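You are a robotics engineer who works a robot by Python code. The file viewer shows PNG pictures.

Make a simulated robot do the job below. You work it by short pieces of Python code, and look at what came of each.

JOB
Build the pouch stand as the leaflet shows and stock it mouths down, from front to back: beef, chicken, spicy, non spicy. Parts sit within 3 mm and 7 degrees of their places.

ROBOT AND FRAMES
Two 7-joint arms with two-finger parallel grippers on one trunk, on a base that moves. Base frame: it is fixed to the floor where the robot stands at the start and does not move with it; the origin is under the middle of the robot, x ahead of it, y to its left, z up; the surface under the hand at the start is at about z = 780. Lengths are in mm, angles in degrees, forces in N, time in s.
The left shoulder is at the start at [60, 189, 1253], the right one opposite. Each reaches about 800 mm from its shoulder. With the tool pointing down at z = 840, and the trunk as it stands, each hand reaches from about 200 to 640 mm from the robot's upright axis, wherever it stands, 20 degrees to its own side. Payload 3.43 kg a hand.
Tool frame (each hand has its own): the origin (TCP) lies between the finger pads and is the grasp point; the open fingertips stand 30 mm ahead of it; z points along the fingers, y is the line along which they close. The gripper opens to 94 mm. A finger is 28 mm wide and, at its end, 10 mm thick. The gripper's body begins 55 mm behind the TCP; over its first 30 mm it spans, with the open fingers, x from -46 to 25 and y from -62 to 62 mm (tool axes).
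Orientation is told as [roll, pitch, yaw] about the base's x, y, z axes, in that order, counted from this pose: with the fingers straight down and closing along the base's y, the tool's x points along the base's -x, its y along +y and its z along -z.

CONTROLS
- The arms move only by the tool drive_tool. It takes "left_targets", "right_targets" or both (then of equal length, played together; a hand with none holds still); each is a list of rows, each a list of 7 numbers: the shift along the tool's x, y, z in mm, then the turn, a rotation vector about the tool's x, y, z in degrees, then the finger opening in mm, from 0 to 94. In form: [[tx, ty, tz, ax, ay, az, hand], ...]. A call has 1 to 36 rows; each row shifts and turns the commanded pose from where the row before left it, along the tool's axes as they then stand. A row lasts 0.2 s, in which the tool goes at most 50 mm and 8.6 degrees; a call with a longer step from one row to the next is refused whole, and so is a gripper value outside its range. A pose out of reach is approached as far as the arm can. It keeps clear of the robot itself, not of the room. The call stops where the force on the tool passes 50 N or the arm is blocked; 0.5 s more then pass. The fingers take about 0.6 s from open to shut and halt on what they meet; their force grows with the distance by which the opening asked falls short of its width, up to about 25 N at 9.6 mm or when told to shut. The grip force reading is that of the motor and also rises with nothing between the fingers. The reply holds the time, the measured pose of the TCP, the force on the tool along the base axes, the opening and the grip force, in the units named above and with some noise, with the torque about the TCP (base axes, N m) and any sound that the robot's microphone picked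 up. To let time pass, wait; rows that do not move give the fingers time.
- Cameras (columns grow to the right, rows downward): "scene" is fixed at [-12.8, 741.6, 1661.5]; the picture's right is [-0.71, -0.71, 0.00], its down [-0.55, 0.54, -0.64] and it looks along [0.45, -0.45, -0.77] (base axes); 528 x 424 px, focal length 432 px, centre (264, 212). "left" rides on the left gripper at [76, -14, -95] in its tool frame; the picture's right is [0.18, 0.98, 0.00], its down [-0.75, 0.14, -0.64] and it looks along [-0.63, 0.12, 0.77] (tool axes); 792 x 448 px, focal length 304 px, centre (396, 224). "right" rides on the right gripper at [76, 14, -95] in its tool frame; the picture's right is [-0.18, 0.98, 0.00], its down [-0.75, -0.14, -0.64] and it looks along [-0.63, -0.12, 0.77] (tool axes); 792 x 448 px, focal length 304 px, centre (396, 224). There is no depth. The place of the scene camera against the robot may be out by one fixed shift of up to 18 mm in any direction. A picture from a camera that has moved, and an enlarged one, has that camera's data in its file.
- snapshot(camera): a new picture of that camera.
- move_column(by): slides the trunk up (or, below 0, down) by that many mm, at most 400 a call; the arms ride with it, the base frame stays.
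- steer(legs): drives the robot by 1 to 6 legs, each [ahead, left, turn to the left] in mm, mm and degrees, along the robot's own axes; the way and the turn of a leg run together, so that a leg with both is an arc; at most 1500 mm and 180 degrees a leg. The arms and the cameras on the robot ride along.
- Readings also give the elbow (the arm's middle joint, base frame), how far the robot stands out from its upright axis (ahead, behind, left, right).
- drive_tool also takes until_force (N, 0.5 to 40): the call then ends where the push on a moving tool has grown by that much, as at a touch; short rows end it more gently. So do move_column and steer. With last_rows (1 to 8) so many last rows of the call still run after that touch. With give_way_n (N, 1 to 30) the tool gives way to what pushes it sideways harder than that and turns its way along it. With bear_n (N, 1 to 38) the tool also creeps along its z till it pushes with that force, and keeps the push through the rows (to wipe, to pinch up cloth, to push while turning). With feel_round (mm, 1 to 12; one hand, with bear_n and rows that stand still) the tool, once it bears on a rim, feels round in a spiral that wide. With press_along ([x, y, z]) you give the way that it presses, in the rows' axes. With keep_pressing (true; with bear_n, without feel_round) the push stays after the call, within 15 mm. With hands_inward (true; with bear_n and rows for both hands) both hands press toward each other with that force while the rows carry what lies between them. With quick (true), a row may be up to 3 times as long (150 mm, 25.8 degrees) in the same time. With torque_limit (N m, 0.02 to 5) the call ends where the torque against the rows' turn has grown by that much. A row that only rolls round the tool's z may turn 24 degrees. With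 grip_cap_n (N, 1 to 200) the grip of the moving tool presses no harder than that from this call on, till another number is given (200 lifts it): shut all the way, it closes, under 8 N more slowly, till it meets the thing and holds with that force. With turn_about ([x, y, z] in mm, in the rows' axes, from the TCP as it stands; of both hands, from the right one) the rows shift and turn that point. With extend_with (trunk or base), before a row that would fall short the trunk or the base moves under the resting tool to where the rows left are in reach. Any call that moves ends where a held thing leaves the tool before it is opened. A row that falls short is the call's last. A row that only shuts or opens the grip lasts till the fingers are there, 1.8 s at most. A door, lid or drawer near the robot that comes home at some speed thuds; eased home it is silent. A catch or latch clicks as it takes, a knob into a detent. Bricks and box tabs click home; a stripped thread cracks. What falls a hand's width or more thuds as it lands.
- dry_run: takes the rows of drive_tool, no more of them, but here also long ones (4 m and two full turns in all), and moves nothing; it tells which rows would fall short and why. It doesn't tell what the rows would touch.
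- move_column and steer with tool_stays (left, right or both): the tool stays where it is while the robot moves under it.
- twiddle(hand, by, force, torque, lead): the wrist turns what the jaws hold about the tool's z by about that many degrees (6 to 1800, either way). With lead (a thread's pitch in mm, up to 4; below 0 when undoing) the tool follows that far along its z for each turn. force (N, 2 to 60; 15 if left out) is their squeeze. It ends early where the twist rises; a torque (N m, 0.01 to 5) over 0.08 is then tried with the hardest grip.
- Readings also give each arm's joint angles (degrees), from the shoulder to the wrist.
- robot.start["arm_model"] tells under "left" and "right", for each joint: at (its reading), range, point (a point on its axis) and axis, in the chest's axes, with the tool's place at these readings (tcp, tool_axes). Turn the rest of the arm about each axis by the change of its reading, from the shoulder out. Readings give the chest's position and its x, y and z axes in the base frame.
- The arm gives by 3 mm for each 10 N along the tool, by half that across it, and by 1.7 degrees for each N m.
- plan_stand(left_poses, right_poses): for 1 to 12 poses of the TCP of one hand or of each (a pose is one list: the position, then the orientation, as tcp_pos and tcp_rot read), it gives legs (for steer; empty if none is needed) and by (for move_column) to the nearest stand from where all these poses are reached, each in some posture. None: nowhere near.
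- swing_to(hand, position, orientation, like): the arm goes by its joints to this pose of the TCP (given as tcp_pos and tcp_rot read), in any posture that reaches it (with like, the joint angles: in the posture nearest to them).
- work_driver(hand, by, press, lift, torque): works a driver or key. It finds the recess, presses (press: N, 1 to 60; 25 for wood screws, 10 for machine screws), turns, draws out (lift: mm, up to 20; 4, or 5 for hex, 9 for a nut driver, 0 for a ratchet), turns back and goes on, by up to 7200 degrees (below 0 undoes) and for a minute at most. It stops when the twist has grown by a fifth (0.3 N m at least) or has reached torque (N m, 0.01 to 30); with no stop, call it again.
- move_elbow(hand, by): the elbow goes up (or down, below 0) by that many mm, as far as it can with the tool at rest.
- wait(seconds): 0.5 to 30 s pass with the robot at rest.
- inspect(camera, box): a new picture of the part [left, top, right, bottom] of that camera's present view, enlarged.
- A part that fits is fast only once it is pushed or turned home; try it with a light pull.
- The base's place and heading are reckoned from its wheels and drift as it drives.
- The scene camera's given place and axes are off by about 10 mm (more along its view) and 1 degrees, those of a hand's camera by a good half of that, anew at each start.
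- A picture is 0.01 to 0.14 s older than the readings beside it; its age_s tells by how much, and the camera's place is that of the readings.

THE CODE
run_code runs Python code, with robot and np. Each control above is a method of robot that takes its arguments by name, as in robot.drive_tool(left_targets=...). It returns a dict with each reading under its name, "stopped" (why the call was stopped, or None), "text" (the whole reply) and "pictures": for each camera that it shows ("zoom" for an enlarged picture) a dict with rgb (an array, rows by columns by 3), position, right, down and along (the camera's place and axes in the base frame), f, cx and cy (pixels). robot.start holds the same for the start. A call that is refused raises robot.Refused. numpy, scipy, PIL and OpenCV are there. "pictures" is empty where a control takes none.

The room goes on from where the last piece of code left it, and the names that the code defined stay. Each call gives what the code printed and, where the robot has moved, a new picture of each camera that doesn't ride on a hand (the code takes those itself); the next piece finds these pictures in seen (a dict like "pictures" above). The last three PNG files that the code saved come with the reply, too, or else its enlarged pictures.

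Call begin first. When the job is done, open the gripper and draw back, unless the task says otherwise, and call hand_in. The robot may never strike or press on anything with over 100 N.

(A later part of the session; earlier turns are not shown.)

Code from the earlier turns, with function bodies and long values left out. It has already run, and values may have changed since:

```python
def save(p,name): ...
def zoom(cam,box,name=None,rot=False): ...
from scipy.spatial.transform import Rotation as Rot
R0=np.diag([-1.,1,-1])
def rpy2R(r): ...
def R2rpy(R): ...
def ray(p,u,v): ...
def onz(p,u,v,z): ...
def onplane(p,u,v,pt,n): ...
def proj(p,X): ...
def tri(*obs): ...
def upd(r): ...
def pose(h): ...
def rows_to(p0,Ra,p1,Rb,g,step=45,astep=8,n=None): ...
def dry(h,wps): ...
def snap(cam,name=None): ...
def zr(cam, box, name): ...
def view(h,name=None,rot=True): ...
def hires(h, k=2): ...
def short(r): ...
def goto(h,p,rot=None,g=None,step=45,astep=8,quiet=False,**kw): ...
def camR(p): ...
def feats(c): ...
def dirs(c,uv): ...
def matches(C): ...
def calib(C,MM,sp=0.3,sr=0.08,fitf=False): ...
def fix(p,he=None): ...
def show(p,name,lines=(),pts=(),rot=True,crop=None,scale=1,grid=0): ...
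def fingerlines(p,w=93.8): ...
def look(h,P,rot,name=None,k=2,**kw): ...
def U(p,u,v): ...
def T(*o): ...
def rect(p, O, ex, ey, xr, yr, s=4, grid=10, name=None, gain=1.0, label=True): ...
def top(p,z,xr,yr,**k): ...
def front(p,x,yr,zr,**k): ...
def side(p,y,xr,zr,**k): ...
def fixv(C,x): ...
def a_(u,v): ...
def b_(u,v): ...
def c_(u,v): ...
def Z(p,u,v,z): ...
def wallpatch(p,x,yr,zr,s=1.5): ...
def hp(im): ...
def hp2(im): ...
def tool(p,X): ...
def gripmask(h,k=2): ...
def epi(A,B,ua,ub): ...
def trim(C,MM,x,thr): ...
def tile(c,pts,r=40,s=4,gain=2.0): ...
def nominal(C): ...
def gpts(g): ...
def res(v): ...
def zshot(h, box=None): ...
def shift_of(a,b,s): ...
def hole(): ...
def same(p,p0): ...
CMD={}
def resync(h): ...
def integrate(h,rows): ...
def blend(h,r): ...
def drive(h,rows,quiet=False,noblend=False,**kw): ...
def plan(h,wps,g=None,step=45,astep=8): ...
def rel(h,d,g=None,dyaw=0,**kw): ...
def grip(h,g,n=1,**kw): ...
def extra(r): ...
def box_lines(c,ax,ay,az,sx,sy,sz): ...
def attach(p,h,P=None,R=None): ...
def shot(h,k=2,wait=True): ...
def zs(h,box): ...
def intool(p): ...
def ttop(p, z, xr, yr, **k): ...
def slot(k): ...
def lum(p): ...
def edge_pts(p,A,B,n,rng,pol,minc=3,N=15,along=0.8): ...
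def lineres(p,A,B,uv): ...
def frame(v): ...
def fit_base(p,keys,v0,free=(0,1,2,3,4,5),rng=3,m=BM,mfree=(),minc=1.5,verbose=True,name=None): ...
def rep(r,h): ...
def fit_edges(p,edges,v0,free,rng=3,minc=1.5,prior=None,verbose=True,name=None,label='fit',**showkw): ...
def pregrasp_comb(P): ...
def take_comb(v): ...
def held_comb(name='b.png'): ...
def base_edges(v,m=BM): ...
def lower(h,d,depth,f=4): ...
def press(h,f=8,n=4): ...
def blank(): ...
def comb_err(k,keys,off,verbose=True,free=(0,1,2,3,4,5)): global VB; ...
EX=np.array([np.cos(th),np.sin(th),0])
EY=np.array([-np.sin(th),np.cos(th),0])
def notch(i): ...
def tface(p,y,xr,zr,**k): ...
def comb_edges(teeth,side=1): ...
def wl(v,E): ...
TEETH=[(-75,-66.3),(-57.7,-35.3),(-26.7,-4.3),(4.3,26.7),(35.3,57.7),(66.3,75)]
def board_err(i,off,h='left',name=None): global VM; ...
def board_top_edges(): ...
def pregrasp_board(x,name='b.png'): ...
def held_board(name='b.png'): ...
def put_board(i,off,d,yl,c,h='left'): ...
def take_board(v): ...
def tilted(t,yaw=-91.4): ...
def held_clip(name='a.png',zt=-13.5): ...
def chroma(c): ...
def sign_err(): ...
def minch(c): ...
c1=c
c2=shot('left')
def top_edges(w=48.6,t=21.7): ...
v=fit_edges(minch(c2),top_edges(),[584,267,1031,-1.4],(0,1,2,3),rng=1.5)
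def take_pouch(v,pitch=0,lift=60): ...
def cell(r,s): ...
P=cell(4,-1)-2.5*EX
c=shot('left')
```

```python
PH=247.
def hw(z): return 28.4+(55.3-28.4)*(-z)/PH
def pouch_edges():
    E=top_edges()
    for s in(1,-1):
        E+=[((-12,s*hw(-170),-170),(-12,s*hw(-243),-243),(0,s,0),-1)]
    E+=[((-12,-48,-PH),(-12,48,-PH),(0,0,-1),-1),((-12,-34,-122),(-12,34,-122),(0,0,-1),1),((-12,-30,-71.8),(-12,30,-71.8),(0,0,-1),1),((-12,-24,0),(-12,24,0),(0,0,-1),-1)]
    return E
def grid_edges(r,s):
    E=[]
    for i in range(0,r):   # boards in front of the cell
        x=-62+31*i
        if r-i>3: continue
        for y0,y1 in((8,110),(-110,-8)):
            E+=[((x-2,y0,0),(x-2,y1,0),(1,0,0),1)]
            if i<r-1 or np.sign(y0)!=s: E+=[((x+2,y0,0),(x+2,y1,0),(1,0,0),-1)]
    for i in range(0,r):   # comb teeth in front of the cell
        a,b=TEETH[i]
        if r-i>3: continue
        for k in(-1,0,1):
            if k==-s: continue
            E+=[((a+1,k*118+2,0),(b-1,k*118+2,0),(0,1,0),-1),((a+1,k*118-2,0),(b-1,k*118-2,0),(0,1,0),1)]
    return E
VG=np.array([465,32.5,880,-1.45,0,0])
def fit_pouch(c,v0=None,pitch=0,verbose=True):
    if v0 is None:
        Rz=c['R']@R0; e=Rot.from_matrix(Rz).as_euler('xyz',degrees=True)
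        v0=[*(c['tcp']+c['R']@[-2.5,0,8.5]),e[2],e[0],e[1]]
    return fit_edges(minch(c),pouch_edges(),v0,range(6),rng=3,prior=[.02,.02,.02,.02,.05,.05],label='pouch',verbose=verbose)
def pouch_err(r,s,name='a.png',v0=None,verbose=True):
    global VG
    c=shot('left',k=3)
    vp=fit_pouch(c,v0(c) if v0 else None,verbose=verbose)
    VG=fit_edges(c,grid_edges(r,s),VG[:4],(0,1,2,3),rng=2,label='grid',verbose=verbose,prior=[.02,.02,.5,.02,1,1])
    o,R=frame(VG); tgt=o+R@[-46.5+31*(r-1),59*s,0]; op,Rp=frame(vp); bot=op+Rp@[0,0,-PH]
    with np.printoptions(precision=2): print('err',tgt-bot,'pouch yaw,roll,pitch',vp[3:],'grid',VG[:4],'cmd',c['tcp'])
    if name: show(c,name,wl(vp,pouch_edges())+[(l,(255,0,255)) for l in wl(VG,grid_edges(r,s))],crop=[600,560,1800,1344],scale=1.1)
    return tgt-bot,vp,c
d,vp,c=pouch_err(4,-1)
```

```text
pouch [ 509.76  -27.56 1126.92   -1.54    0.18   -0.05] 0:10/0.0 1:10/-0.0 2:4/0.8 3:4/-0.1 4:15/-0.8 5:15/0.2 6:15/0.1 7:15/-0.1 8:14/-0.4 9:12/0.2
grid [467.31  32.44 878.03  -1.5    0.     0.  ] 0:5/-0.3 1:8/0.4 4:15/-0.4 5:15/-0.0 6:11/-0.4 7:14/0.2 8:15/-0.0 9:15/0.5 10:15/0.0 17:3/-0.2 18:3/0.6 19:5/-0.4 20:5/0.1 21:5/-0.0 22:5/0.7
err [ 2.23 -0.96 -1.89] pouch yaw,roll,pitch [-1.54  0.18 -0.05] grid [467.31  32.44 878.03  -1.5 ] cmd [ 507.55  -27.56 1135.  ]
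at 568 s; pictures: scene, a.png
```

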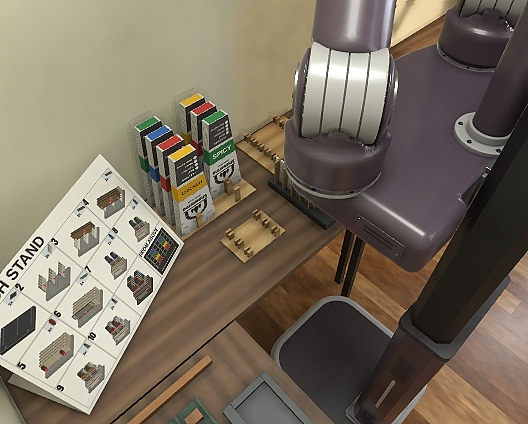

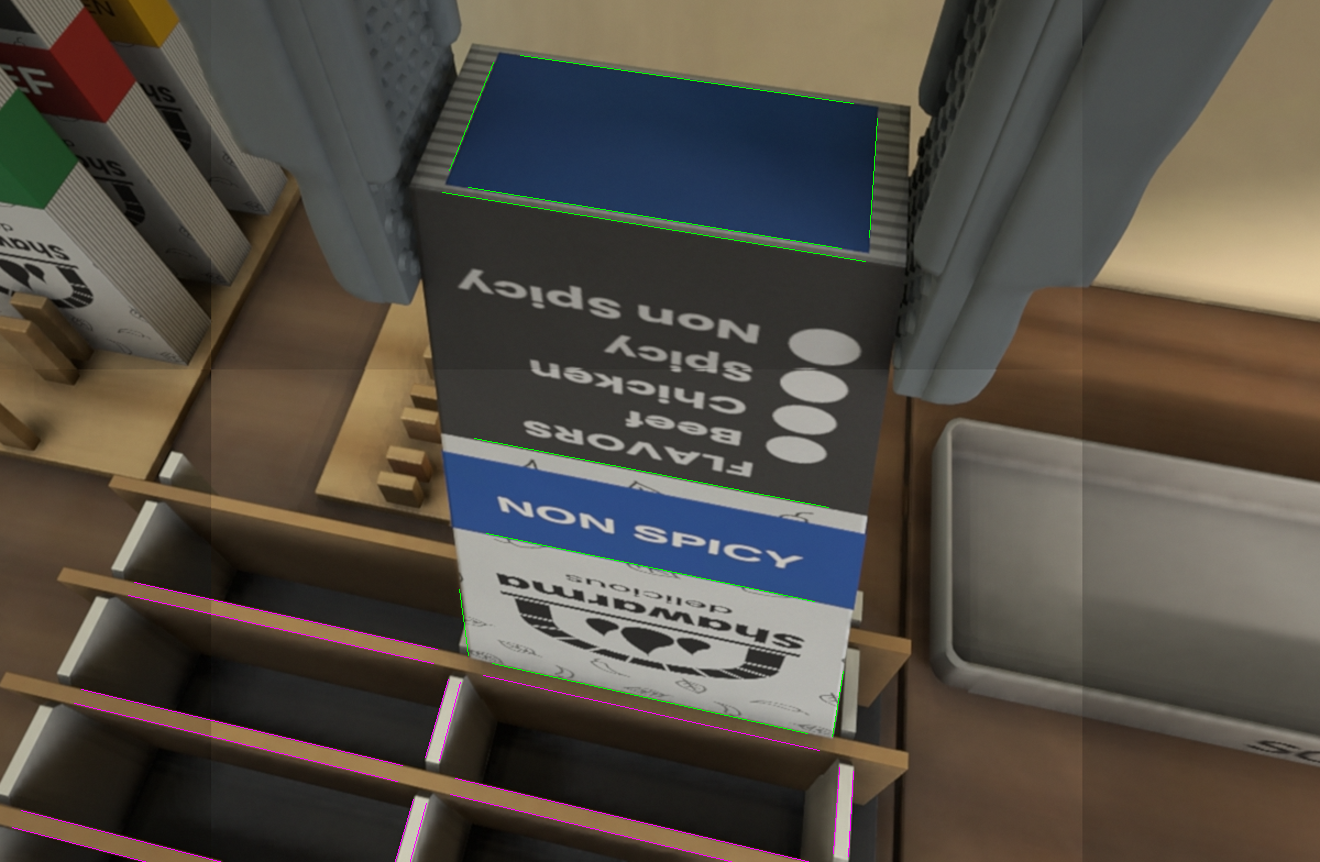

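```python
def align_pouch(r,s,d,vp,v0=None,tol=0.7):
    for it in range(4):
        # turn about the bundle's foot so that it is upright and square, then shift
        op,Rp=frame(vp); bot=op+Rp@[0,0,-PH]
        Rd=Rot.from_euler('z',VG[3],degrees=True).as_matrix(); rv=Rot.from_matrix(Rd@Rp.T).as_rotvec(degrees=True)
        rv[np.abs(rv)<0.35]=0; dR=Rot.from_rotvec(rv,degrees=True).as_matrix()
        P=bot+dR@(CMD['left']['p']-bot)+[d[0],d[1],d[2]+3]
        goto('left',P,dR@CMD['left']['R'],step=6,astep=2,noblend=True,quiet=True)
        d,vp,c=pouch_err(r,s,v0=v0,verbose=False)
        if np.abs(d[:2]).max()<tol: return d,vp
    return d,vp
def sink_pouch(d):
    z0=CMD['left']['p'][2]+d[2]
    r=rel('left',[0.5*d[0],0.5*d[1],d[2]-6],step=1.5,until_force=2.2)
    if not r['stopped']: r=rel('left',[0,0,-68],step=4,until_force=3.5)
    if not r['stopped']: r=rel('left',[0,0,-11],step=1.2,until_force=3.5)
    s=z0-r['left_tcp_pos'][2]; print('sunk %.1f'%s); return s
d,vp=align_pouch(4,-1,d,vp); assert np.abs(d[:2]).max()<0.9
s=sink_pouch(d); r=upd(robot.wait(seconds=0.7)); rep(r,'left')
```

```text
err [-0.05  0.19 -3.15] pouch yaw,roll,pitch [-1.52  0.21 -0.03] grid [467.19  32.73 877.81  -1.49] cmd [ 509.78  -28.52 1136.11]
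left t 571.1 pos [507.8, -28.8, 1128.0] rot [0.0, 0.0, -1.6] F [0.2, -0.2, -2.5] T [0.0, -0.01, -0.02] w 61.4 gf 25.2 J [-54, 51, 20, 61, 0, 48, 53] 
left t 575.0 pos [508.0, -29.5, 1060.7] rot [0.0, 0.0, -1.6] F [0.5, -0.2, -2.9] T [0.0, -0.04, 0.0] w 61.4 gf 24.7 J [-54, 60, 21, 57, 0, 43, 53] 
(resync)
left t 577.2 pos [507.8, -31.7, 1055.6] rot [0.0, 0.0, -1.6] F [-0.9, -0.2, -0.7] T [-0.02, 0.01, -0.02] w 61.4 gf 25.3 J [-54, 61, 21, 56, 0, 42, 53] STOP stopped in row 9 (left hand): the force on the tool changed by as much as was asked; the c
sunk 77.4
left t 577.9 pos [508.5, -30.0, 1055.0] rot [-0.1, 0.0, -1.6] F [-0.28, 0.03, -1.99] T [0.02, 0.02, -0.01] w 61.4 gf 25.0 J [-54, 61, 21, 56, 0, 42, 53]
at 578 s; pictures: scene, a.png
```

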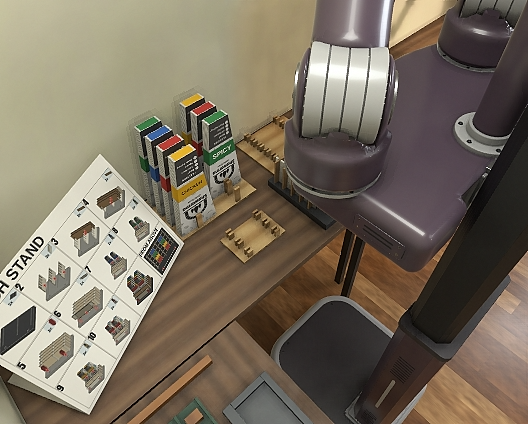

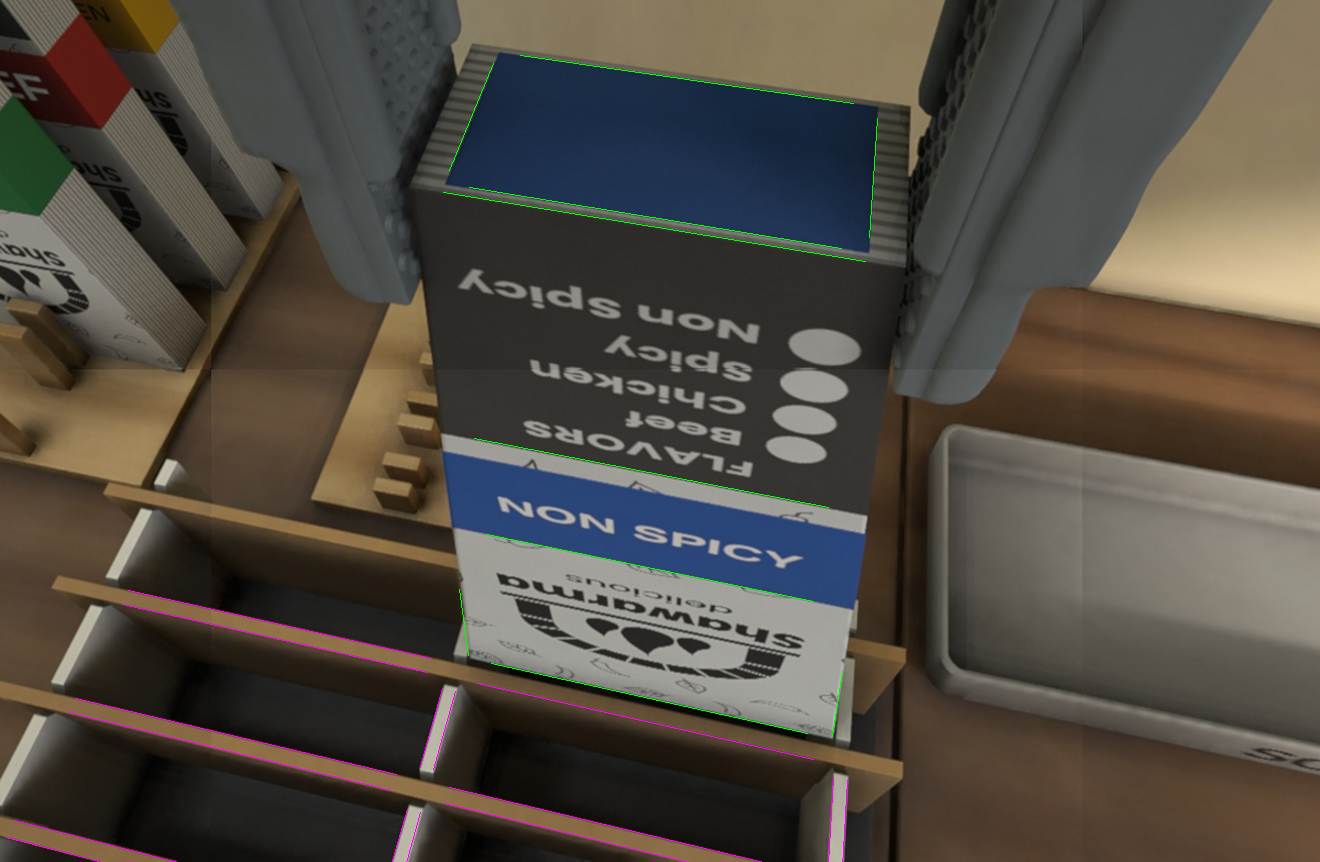

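```python
def set_down():
    for i in range(5):
        r=rel('left',[0,0,-1.0],quiet=True); r=upd(robot.wait(seconds=0.5))
        if r['left_mean force'][2]>-0.3: break
    rep(r,'left')
    grip('left',66,n=3,quiet=True); grip('left',78,n=2,quiet=True)
    r=rel('left',[0,0,45],step=10,quiet=True)
set_down()
c=shot('left',k=3); VG=fit_edges(c,grid_edges(4,-1),VG[:4],(0,1,2,3),rng=3,label='grid')
o,R=frame(VG); tgt=o+R@[46.5,-59,PH-80.3]
vp=fit_edges(minch(c),top_edges(),[*tgt,VG[3]],(0,1,2,3),rng=3); print('top off',vp[:3]-tgt); show(c,'a.png',scale=0.5)
```

```text
left t 578.9 pos [508.5, -30.2, 1055.1] rot [0.0, 0.0, -1.6] F [-0.27, 0.45, -0.01] T [0.02, -0.01, -0.01] w 61.4 gf 25.0 J [-54, 61, 21, 56, 0, 42, 53] 
grid [465.43  29.17 881.48  -1.62   0.     0.  ] 0:5/0.0 1:8/0.5 4:15/-0.6 5:15/0.0 6:11/-0.5 7:14/-0.0 8:15/0.0 9:15/0.4 10:15/0.2 17:3/-0.2 18:3/0.5 19:5/-0.7 20:5/-0.1 21:5/0.0 22:5/0.7
fit [ 510.27  -31.17 1048.43   -2.01    0.      0.  ] 0:10/0.9 1:10/-0.4 2:4/0.3 3:4/-0.3
top off [ 0.  -0.   0.2]
at 582 s; pictures: scene, a.png
```

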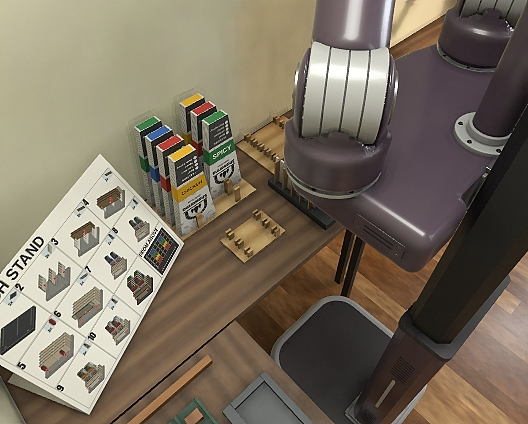

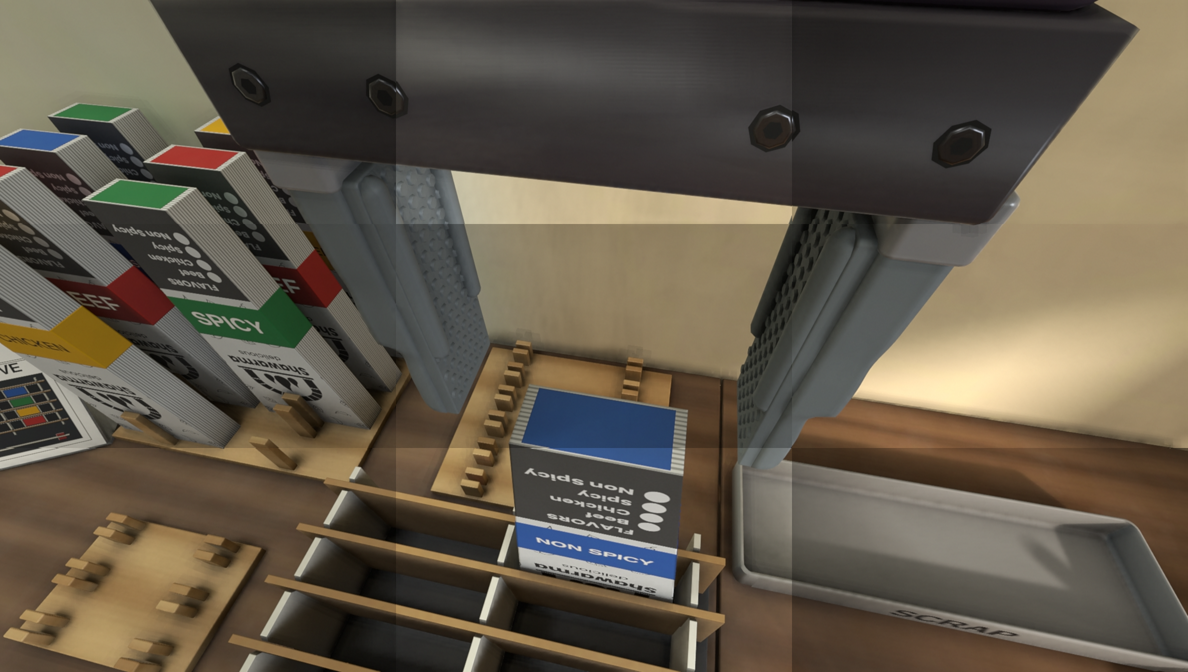

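```python
goto('left',[520,100,1130],[0,0,-1.45],quiet=True)
r=upd(robot.move_column(by=45)); print(r['chest position'],r['trunk travel left (down, up)']); resync('left'); resync('right')
def rack(row,s): return np.array([584.4,267.4,1031])+EX*44*(row-1)+EY*(128 if s>0 else 0)
def hover_pouch(row,s,pitch=0,name='b.png'):
    P=rack(row,s)
    R=Rot.from_euler('z',-1.45,degrees=True).as_matrix()@rpy2R([0,-pitch,0])
    T0=P+[0,0,28]-30*R[:,2]-2.5*EX
    goto('left',[T0[0]-20,T0[1],1120],R,g=78,quiet=True); goto('left',T0,R,step=15)
    c=shot('left'); v=fit_edges(minch(c),top_edges(),[*P,-1.45],(0,1,2,3),rng=5,prior=[.02,.02,.2,.02,1,1],name=name,crop=[400,200,1200,800])
    return v
v=hover_pouch(3,1)
dry('left',[([v[0]-2.5,v[1],1039],None),([v[0]-2.5,v[1],1300],None),([520,390,1300],None)]);
```

```text
[151.1, 196.4, 1413.2] [-987.0, 3.0]
left t 588.5 pos [672.7, 393.0, 1090.0] rot [0.0, -0.1, -1.2] F [1.0, -0.6, 1.2] T [0.01, 0.01, 0.0] w 78.1 gf 0.1 J [1, 52, 28, 68, 0, 32, -2] 
fit [ 675.22  391.26 1032.02   -1.89    0.      0.  ] 0:10/-0.1 1:10/0.0 2:4/-0.1 3:4/0.1
every row is in reach
at 589 s; pictures: scene, b.png
```

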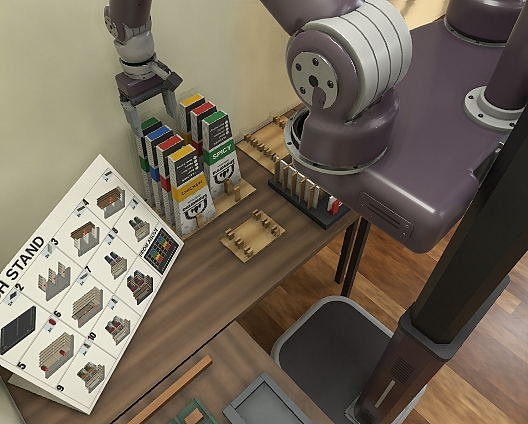

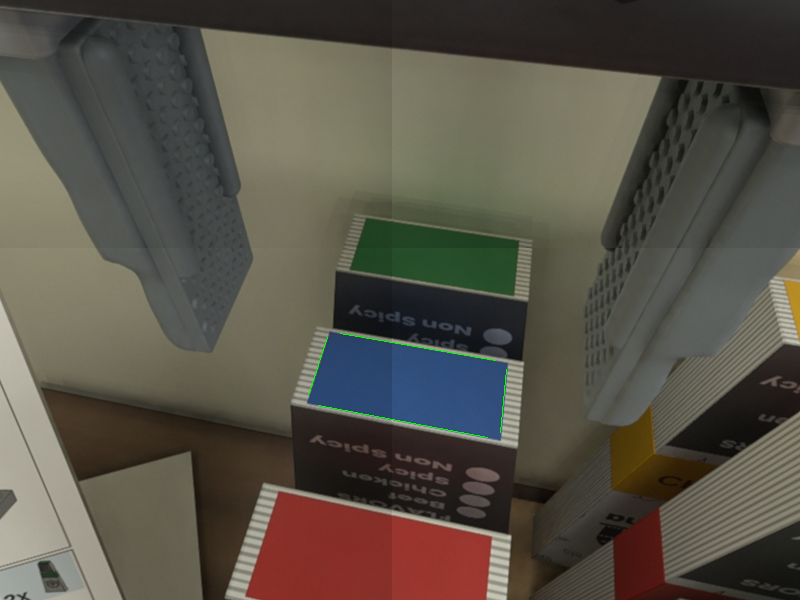

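```python
take_pouch(v,lift=60)
r=rel('left',[0,0,1305-CMD['left']['p'][2]],step=20)
goto('left',[510,385,1305],[0,0,-1.45],step=25,quiet=True)
goto('left',[500,250,1240],[0,0,-1.45],step=25,quiet=True)
P=cell(4,1)-2.5*EX+[1.5,-1,0]; goto('left',[P[0],P[1],1175],[0,0,-1.45],step=25,quiet=True)
goto('left',[P[0],P[1],1145],[0,0,-1.45],step=10)
d,vp,c=pouch_err(4,1)
```

```text
left t 591.6 pos [673.3, 390.3, 1039.7] rot [0.0, 0.1, -1.6] F [0.0, -0.3, -0.6] T [-0.01, 0.01, -0.01] w 78.1 gf 0.1 J [1, 60, 28, 62, 0, 29, -2] 
left t 593.7 pos [673.1, 390.4, 1039.6] rot [0.0, -0.1, -1.7] F [-0.24, -0.09, -0.12] T [-0.01, 0.0, 0.03] w 61.5 gf 25.2 J [1, 60, 28, 63, 0, 29, -3] 
left t 594.7 pos [673.4, 391.1, 1050.1] rot [0.0, -0.1, -1.7] F [0.2, -0.2, -2.7] T [-0.01, 0.02, -0.01] w 61.5 gf 25.0 J [1, 58, 28, 64, 0, 30, -3] 
left t 596.1 pos [672.5, 389.7, 1099.0] rot [0.0, -0.1, -1.7] F [-0.1, 0.2, -1.2] T [0.02, -0.01, 0.04] w 61.5 gf 24.9 J [1, 50, 28, 69, 0, 32, -3] 
left t 596.8 pos [672.8, 389.8, 1098.9] rot [0.0, -0.1, -1.7] F [-0.19, -0.03, -2.38] T [-0.02, 0.02, 0.0] w 61.5 gf 24.4 J [1, 50, 28, 69, 0, 33, -3] 
left t 599.5 pos [673.1, 391.5, 1304.4] rot [0.0, -0.1, -1.7] F [-0.6, -0.4, -1.9] T [-0.02, 0.02, -0.01] w 61.5 gf 25.1 J [1, 28, 20, 76, 0, 56, -3] 
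left t 607.0 pos [512.1, 90.6, 1145.0] rot [0.0, -0.2, -1.3] F [-0.6, 0.4, -1.8] T [0.0, -0.01, 0.02] w 61.5 gf 25.2 J [-44, 36, 33, 81, 0, 30, 44] 
pouch [ 514.38   89.67 1137.23   -1.24    0.04   -0.04] 0:10/0.1 1:10/0.0 2:4/0.8 3:4/-0.3 4:15/-0.8 5:15/0.2 6:15/0.1 7:15/-0.0 8:15/-0.5 9:12/0.0
grid [465.21  30.48 879.87  -1.67   0.     0.  ] 4:8/-0.2 5:10/0.2 8:15/-0.0 9:13/-0.0 10:15/0.2 17:2/-0.3 18:2/0.3 19:4/-0.6 20:4/0.2 21:5/-0.2 22:5/0.4
err [ -1.13  -1.76 -10.35] pouch yaw,roll,pitch [-1.24  0.04 -0.04] grid [465.21  30.48 879.87  -1.67] cmd [ 511.96   89.61 1145.  ]
at 607 s; pictures: scene, a.png
```

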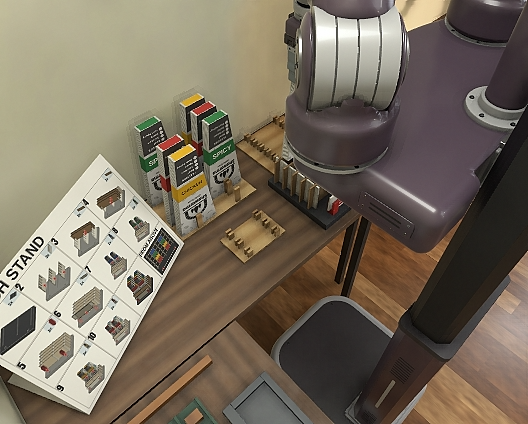

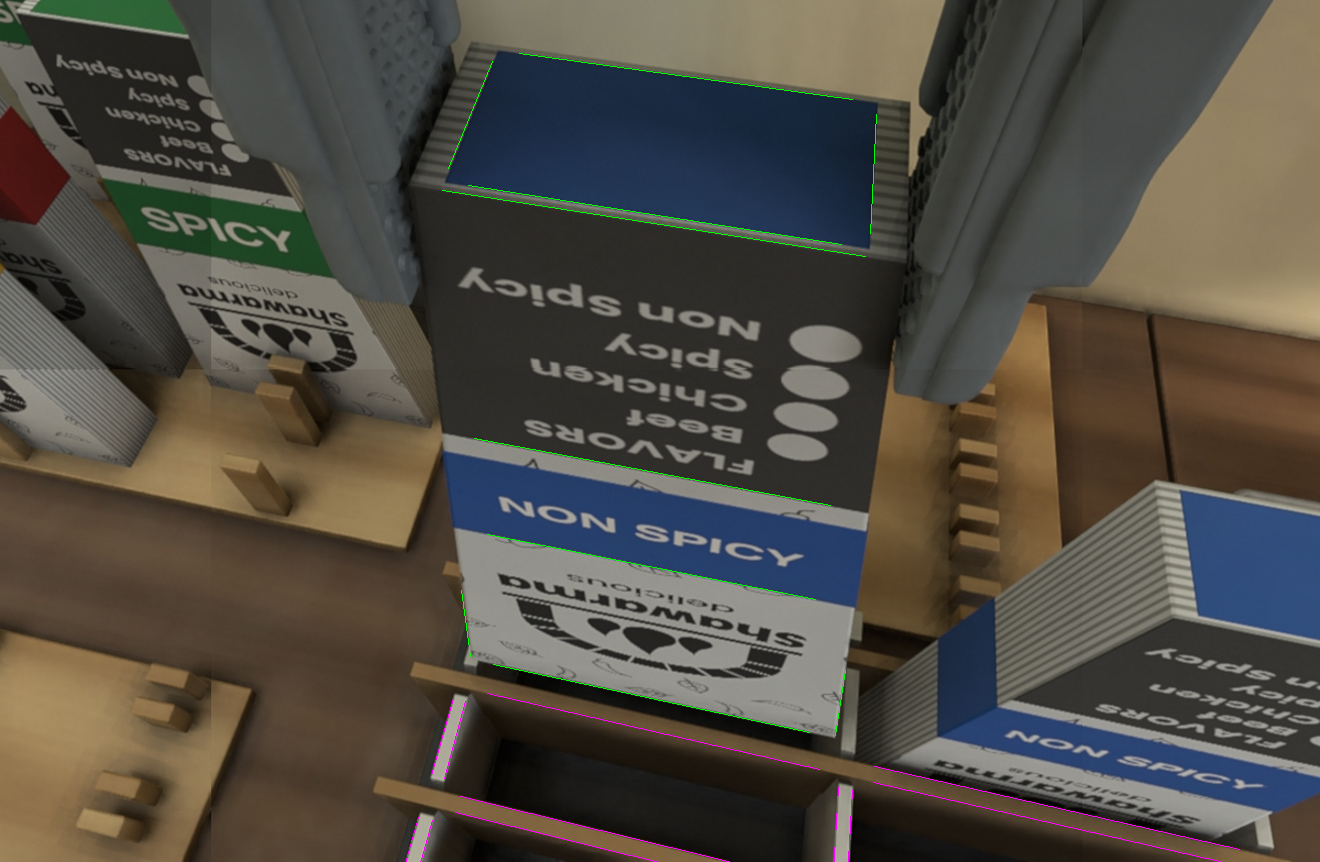

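```python
d,vp,c=pouch_err(4,1)
print(d,vp)
```

```text
pouch [ 514.36   89.69 1137.26   -1.24    0.04   -0.04] 0:10/0.1 1:10/-0.0 2:4/1.0 3:4/-0.1 4:15/-0.9 5:15/0.1 6:15/0.1 7:15/0.0 8:15/-0.4 9:12/0.2
grid [465.22  30.58 879.76  -1.67   0.     0.  ] 4:8/-0.4 5:11/0.2 8:15/0.0 9:13/0.0 10:15/0.2 17:2/-0.3 18:2/0.2 19:4/-0.5 20:4/0.2 21:5/-0.1 22:5/0.4
err [ -1.12  -1.66 -10.5 ] pouch yaw,roll,pitch [-1.24  0.04 -0.04] grid [465.22  30.58 879.76  -1.67] cmd [ 511.96   89.61 1145.  ]
[ -1.1  -1.7 -10.5] [ 514.4   89.7 1137.3   -1.2    0.    -0. ]
at 608 s; pictures: scene, a.png
```

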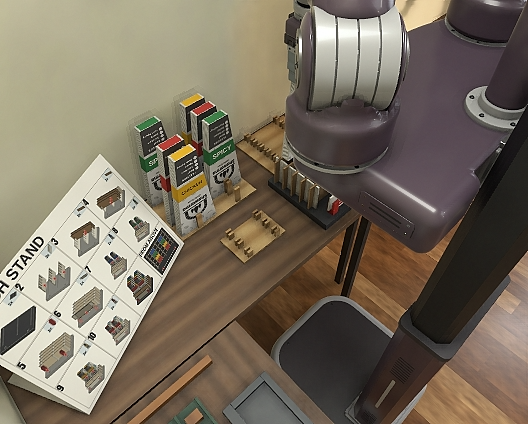

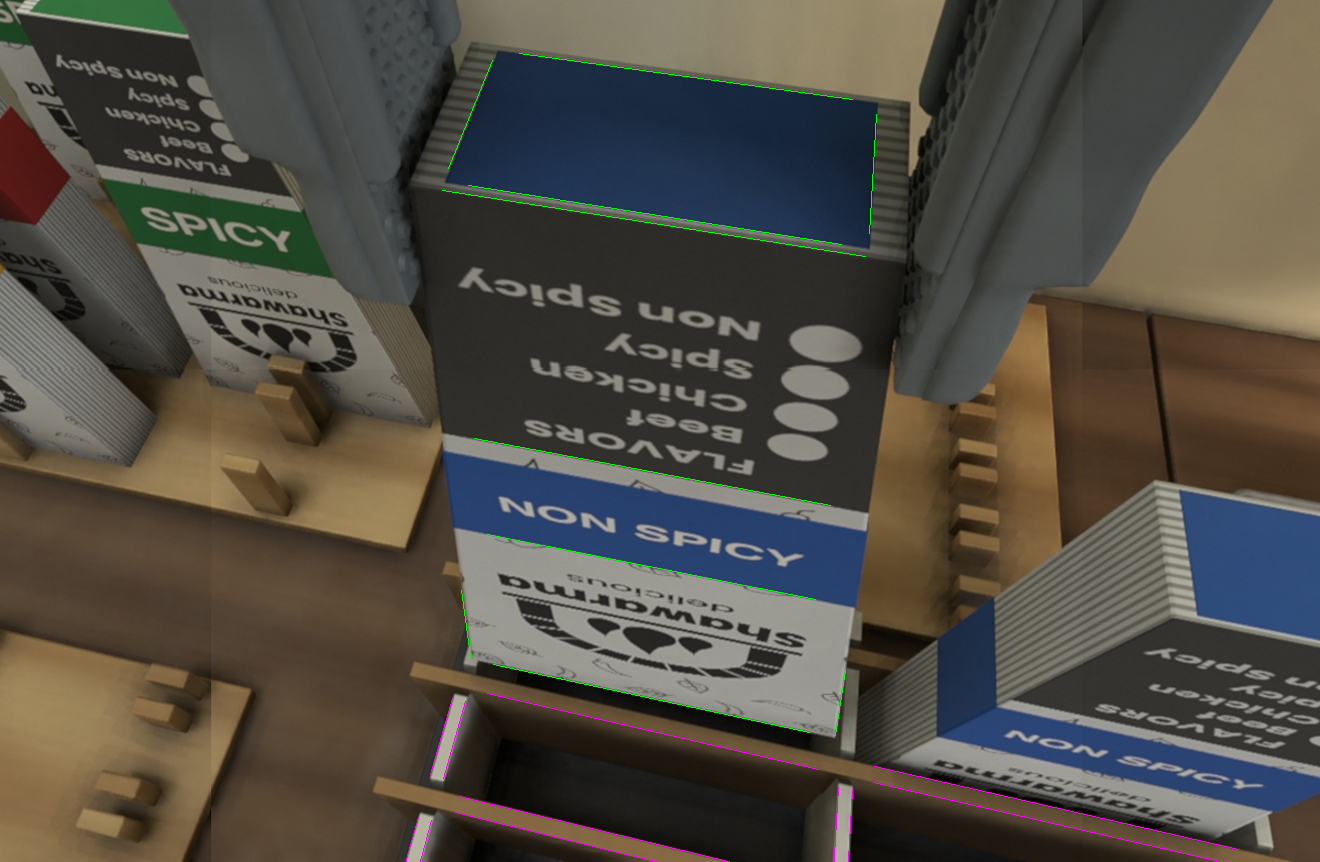

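```python
d,vp=align_pouch(4,1,d,vp); assert np.abs(d[:2]).max()<0.9
s=sink_pouch(d)
c=shot('left'); show(c,'b.png',[])
```

```text
err [-0.1  -0.13 -3.36] pouch yaw,roll,pitch [-1.66  0.06 -0.03] grid [465.22  30.4  879.34  -1.57] cmd [ 510.84   87.96 1137.5 ]
left t 610.9 pos [510.7, 87.2, 1128.6] rot [-0.1, -0.2, -1.8] F [-0.1, -0.1, -2.3] T [0.02, 0.0, -0.01] w 61.5 gf 24.8 J [-44, 38, 33, 80, 0, 28, 43] 
left t 614.8 pos [510.0, 88.3, 1060.3] rot [-0.1, -0.2, -1.9] F [1.1, 0.3, -1.8] T [0.02, 0.0, -0.02] w 61.5 gf 25.5 J [-44, 49, 35, 73, 0, 23, 43] 
(resync)
left t 617.1 pos [511.7, 88.3, 1051.8] rot [-0.1, -0.2, -1.9] F [0.4, 0.6, 0.0] T [0.03, 0.04, -0.01] w 61.5 gf 25.1 J [-44, 50, 34, 72, 0, 23, 43] STOP stopped in row 9 (left hand): the force on the tool changed by as much as was asked; the c
sunk 82.3
at 618 s; pictures: scene, a.png, b.png
```

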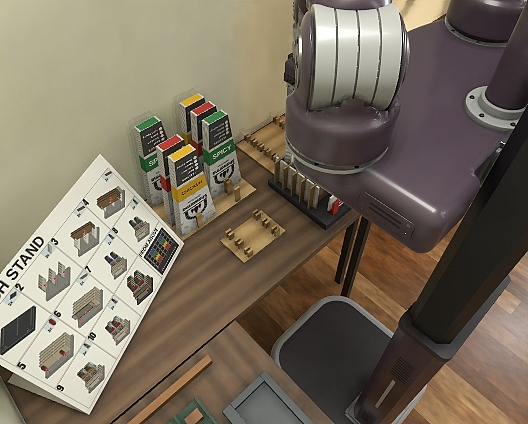

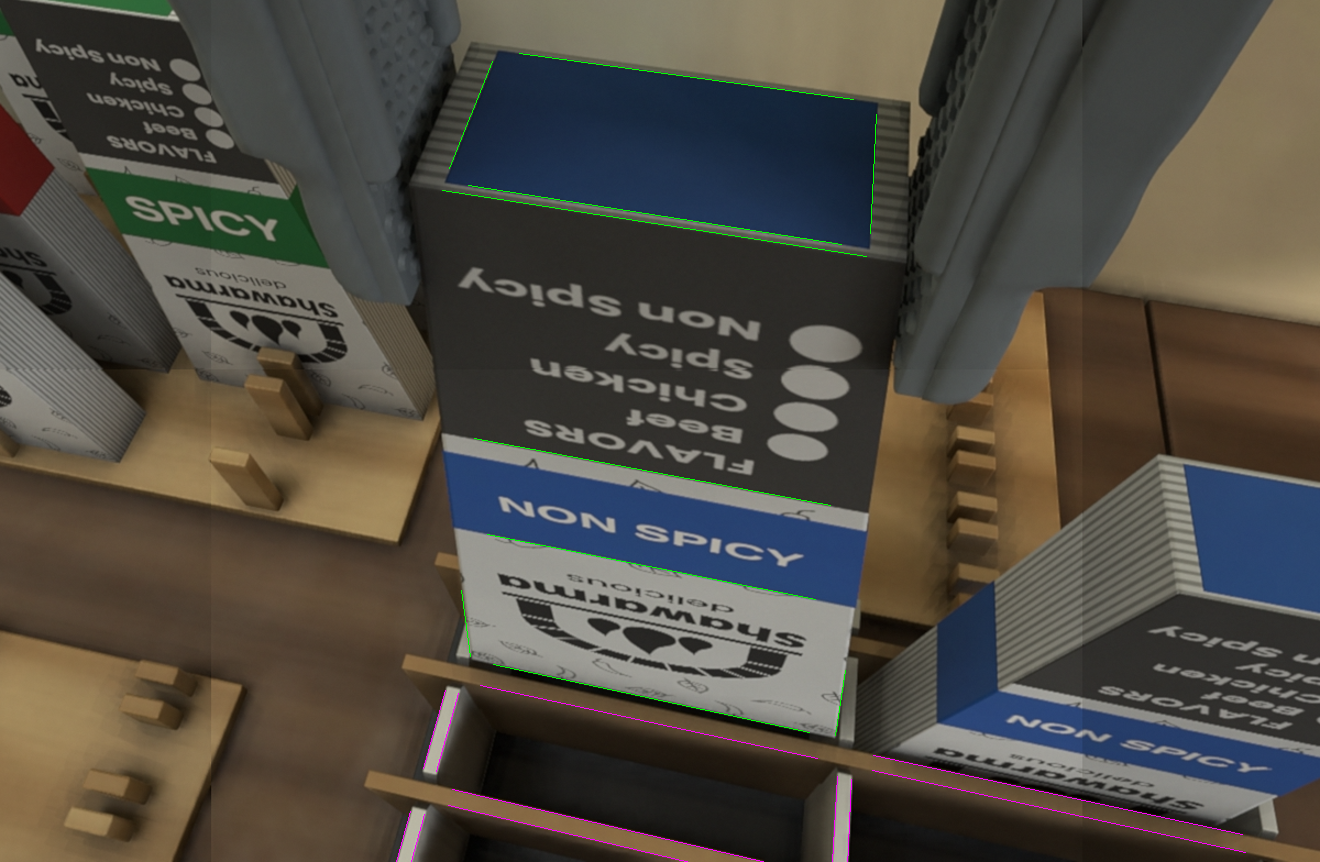

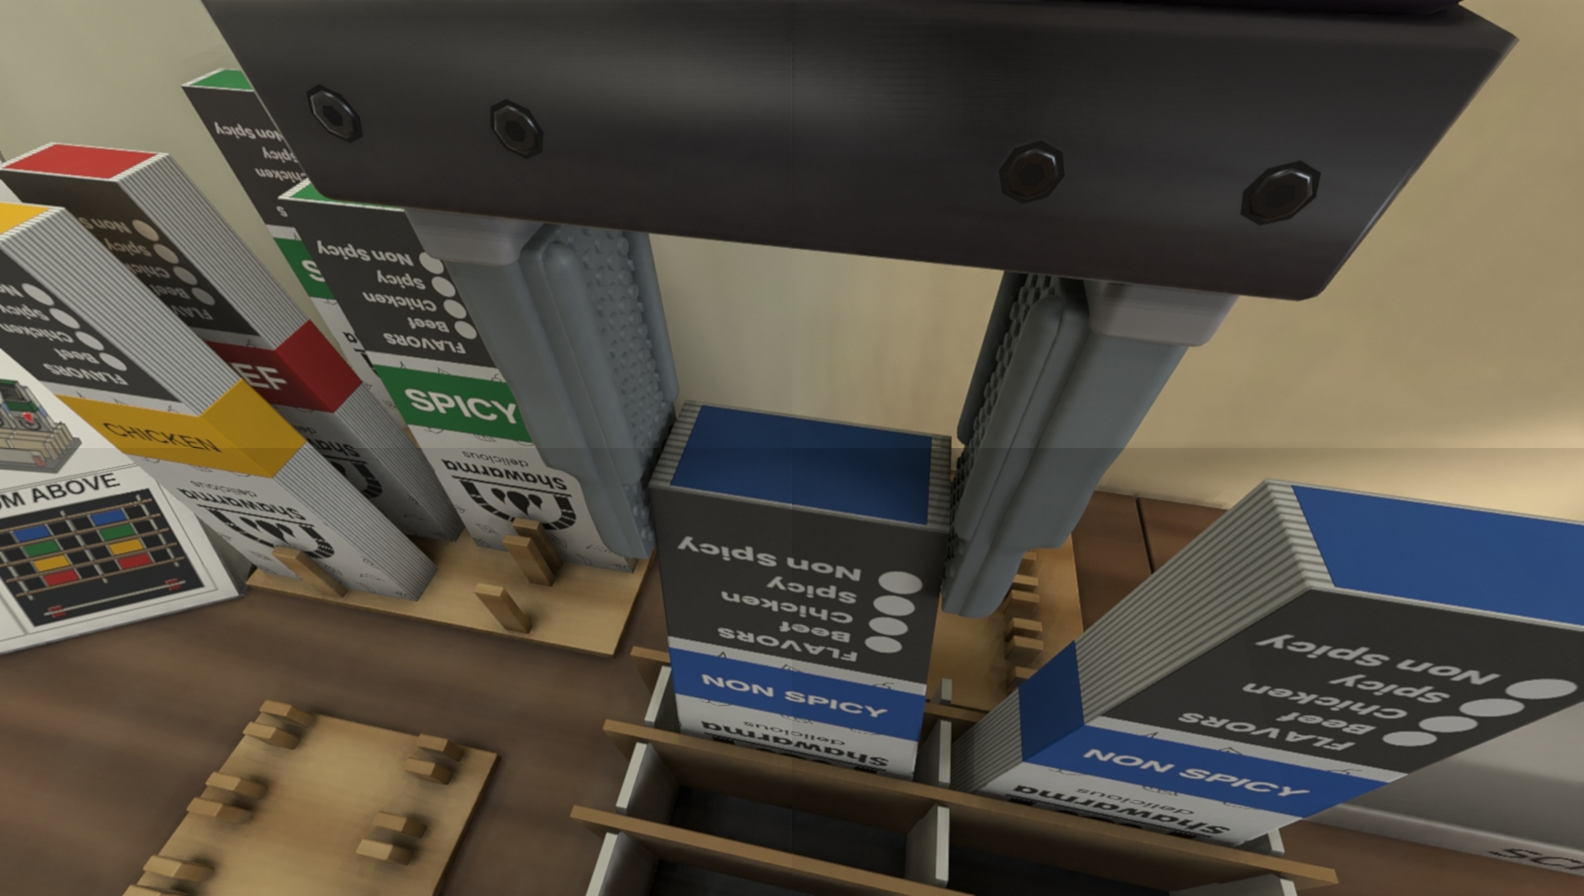

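```python
def verify(r,s,name='a.png'):
    global VG
    c=shot('left',k=3); VG=fit_edges(c,grid_edges(r,s),VG[:4],(0,1,2,3),rng=3,prior=[.02,.02,.5,.02,1,1]); o,R=frame(VG); tgt=o+R@[-46.5+31*(r-1),59*s,PH-80.3]
    v=fit_edges(minch(c),top_edges(),[*tgt,VG[3]],(0,1,2,3),rng=3)
    with np.printoptions(precision=2): print('top minus target',v[:3]-tgt,'yaw',v[3]-VG[3])
    show(c,name,wl(v,top_edges())+[(l,(255,0,255)) for l in wl(VG,grid_edges(r,s))],scale=0.6)
    return v
def set_down(pre=True):
    r=upd(robot.wait(seconds=0.5))
    for i in range(5):
        if r['left_mean force'][2]>-0.3: break
        r=rel('left',[0,0,-1.0],quiet=True); r=upd(robot.wait(seconds=0.5))
    rep(r,'left')
    grip('left',66,n=3,quiet=True); grip('left',78,n=2,quiet=True)
    r=rel('left',[0,0,45],step=10,quiet=True)
set_down(); v=verify(4,1)
```

```text
left t 619.7 pos [510.5, 88.4, 1054.1] rot [-0.1, -0.2, -1.9] F [0.19, 0.4, 2.32] T [-0.07, 0.11, -0.05] w 61.5 gf 25.2 J [-44, 50, 35, 72, 0, 23, 43] 
fit [467.56  29.79 877.46  -1.58   0.     0.  ] 4:12/-0.2 5:15/-0.0 8:15/0.0 9:15/0.0 10:15/0.4 17:3/-0.2 18:3/0.2 19:5/-0.7 20:5/0.1 21:5/-0.0 22:5/0.5
fit [ 514.92   87.39 1044.35   -2.06    0.      0.  ] 0:10/0.8 1:10/-0.5 2:4/0.2 3:4/-0.2
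top minus target [-0.75 -0.09  0.19] yaw -0.48011277335243885
at 624 s; pictures: scene, a.png
```

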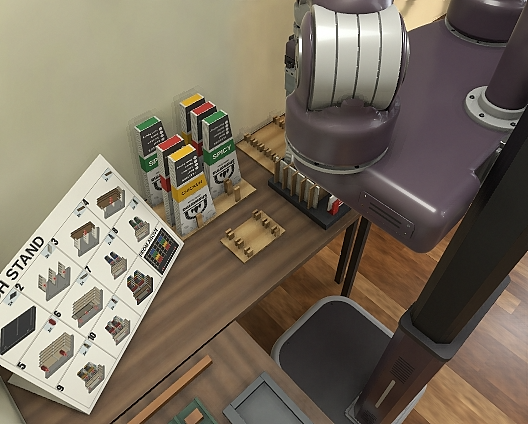

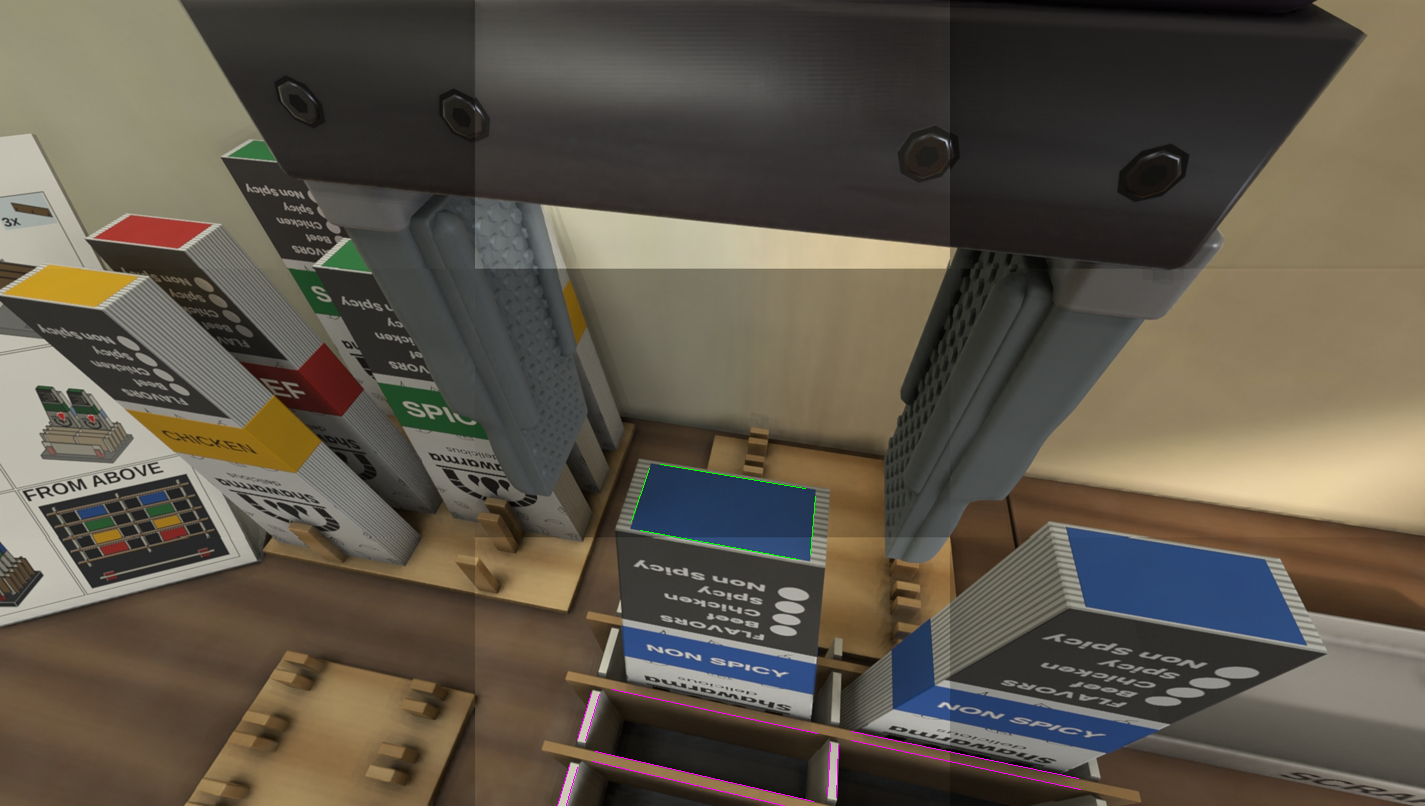

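```python
rel('left',[0,0,25],quiet=True)
v=hover_pouch(2,-1); print(v)
```

```text
left t 627.8 pos [624.0, 264.8, 1089.9] rot [0.2, -0.1, -1.5] F [-0.8, 0.0, 0.0] T [0.01, 0.0, 0.0] w 78.7 gf 0.0 J [-16, 46, 33, 74, 0, 27, 15] 
fit [ 627.95  266.91 1030.58   -1.6     0.      0.  ] 0:10/-0.1 1:10/0.0 2:4/-0.0 3:4/0.0
[ 627.9  266.9 1030.6   -1.6    0.     0. ]
at 628 s; pictures: scene, b.png
```

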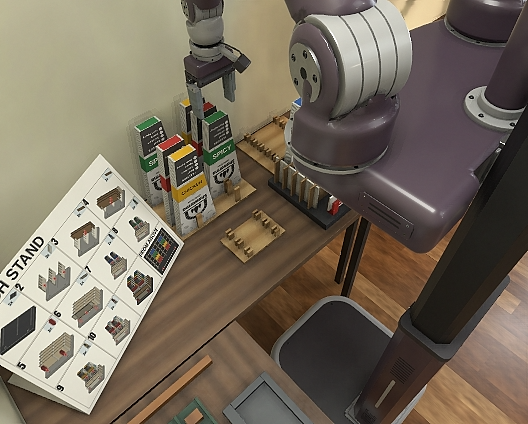

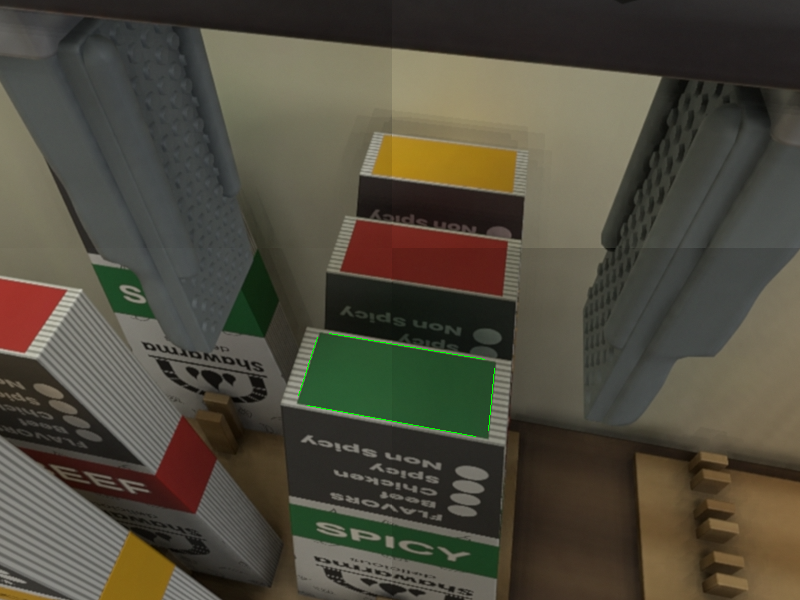

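```python
take_pouch(v)
def carry(r,s,z=1152):
    p=CMD['left']['p'].copy(); R=CMD['left']['R']
    P=cell(r,s)-2.5*EX+[0.5,-1.5,0]
    goto('left',[p[0],p[1],z],R,step=15,quiet=True)
    goto('left',[P[0]-22,p[1],z],[0,0,-1.55],step=25,quiet=True)
    goto('left',[P[0]-22,P[1],z],[0,0,-1.55],step=25,quiet=True)
    goto('left',[P[0],P[1],z-7],[0,0,-1.55],step=8,until_force=3)
carry(3,-1)
VG=np.array([465.3,30.5,879.6,-1.6,0,0])
d,vp,c=pouch_err(3,-1)
```

```text
left t 630.9 pos [625.9, 265.7, 1039.4] rot [0.3, 0.1, -1.6] F [-0.1, 0.4, -0.2] T [0.03, 0.01, 0.01] w 78.7 gf 0.1 J [-16, 54, 33, 68, -1, 24, 15] 
left t 632.8 pos [625.6, 265.7, 1039.7] rot [0.3, 0.0, -1.7] F [0.07, -0.03, -0.16] T [-0.02, 0.0, 0.04] w 61.3 gf 24.9 J [-16, 54, 33, 69, -1, 24, 15] 
left t 633.8 pos [625.8, 267.3, 1048.7] rot [0.3, 0.0, -1.7] F [-0.3, 0.7, -1.9] T [-0.01, -0.01, 0.01] w 61.3 gf 24.4 J [-16, 52, 33, 70, -1, 24, 15] 
left t 635.3 pos [623.9, 266.8, 1100.2] rot [0.5, 0.1, -1.8] F [-1.3, 0.7, -2.4] T [0.04, 0.03, -0.03] w 61.3 gf 25.1 J [-16, 44, 33, 75, -1, 28, 15] 
left t 636.0 pos [624.2, 266.7, 1100.0] rot [0.3, 0.1, -1.6] F [-0.01, 0.1, -2.57] T [0.02, -0.01, -0.03] w 61.3 gf 25.1 J [-16, 44, 33, 75, -1, 28, 15] 
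left t 643.4 pos [476.2, -28.1, 1143.4] rot [0.1, 0.0, -1.7] F [0.3, 0.5, -2.1] T [0.0, 0.02, -0.01] w 61.3 gf 25.1 J [-57, 50, 24, 64, 0, 42, 56] 
pouch [ 479.07  -27.99 1137.55   -1.53   -0.29    0.03] 0:10/0.0 1:10/-0.0 2:4/1.7 3:4/-0.1 4:12/-1.3 5:15/0.0 6:15/0.0 7:15/0.0 8:15/-0.3 9:12/0.2
grid [465.93  31.29 877.89  -1.57   0.     0.  ] 0:3/0.6 1:6/0.8 4:15/-0.2 5:15/0.2 6:9/-0.2 7:12/0.4 8:15/-0.3 9:15/0.0 10:15/-0.1 17:3/-0.8 18:2/-0.0 19:5/0.0 20:4/0.6 21:5/-0.8 22:5/0.1
err [  0.91   1.13 -12.66] pouch yaw,roll,pitch [-1.53 -0.29  0.03] grid [465.93  31.29 877.89  -1.57] cmd [ 476.93  -28.27 1144.76]
at 644 s; pictures: scene, a.png
```

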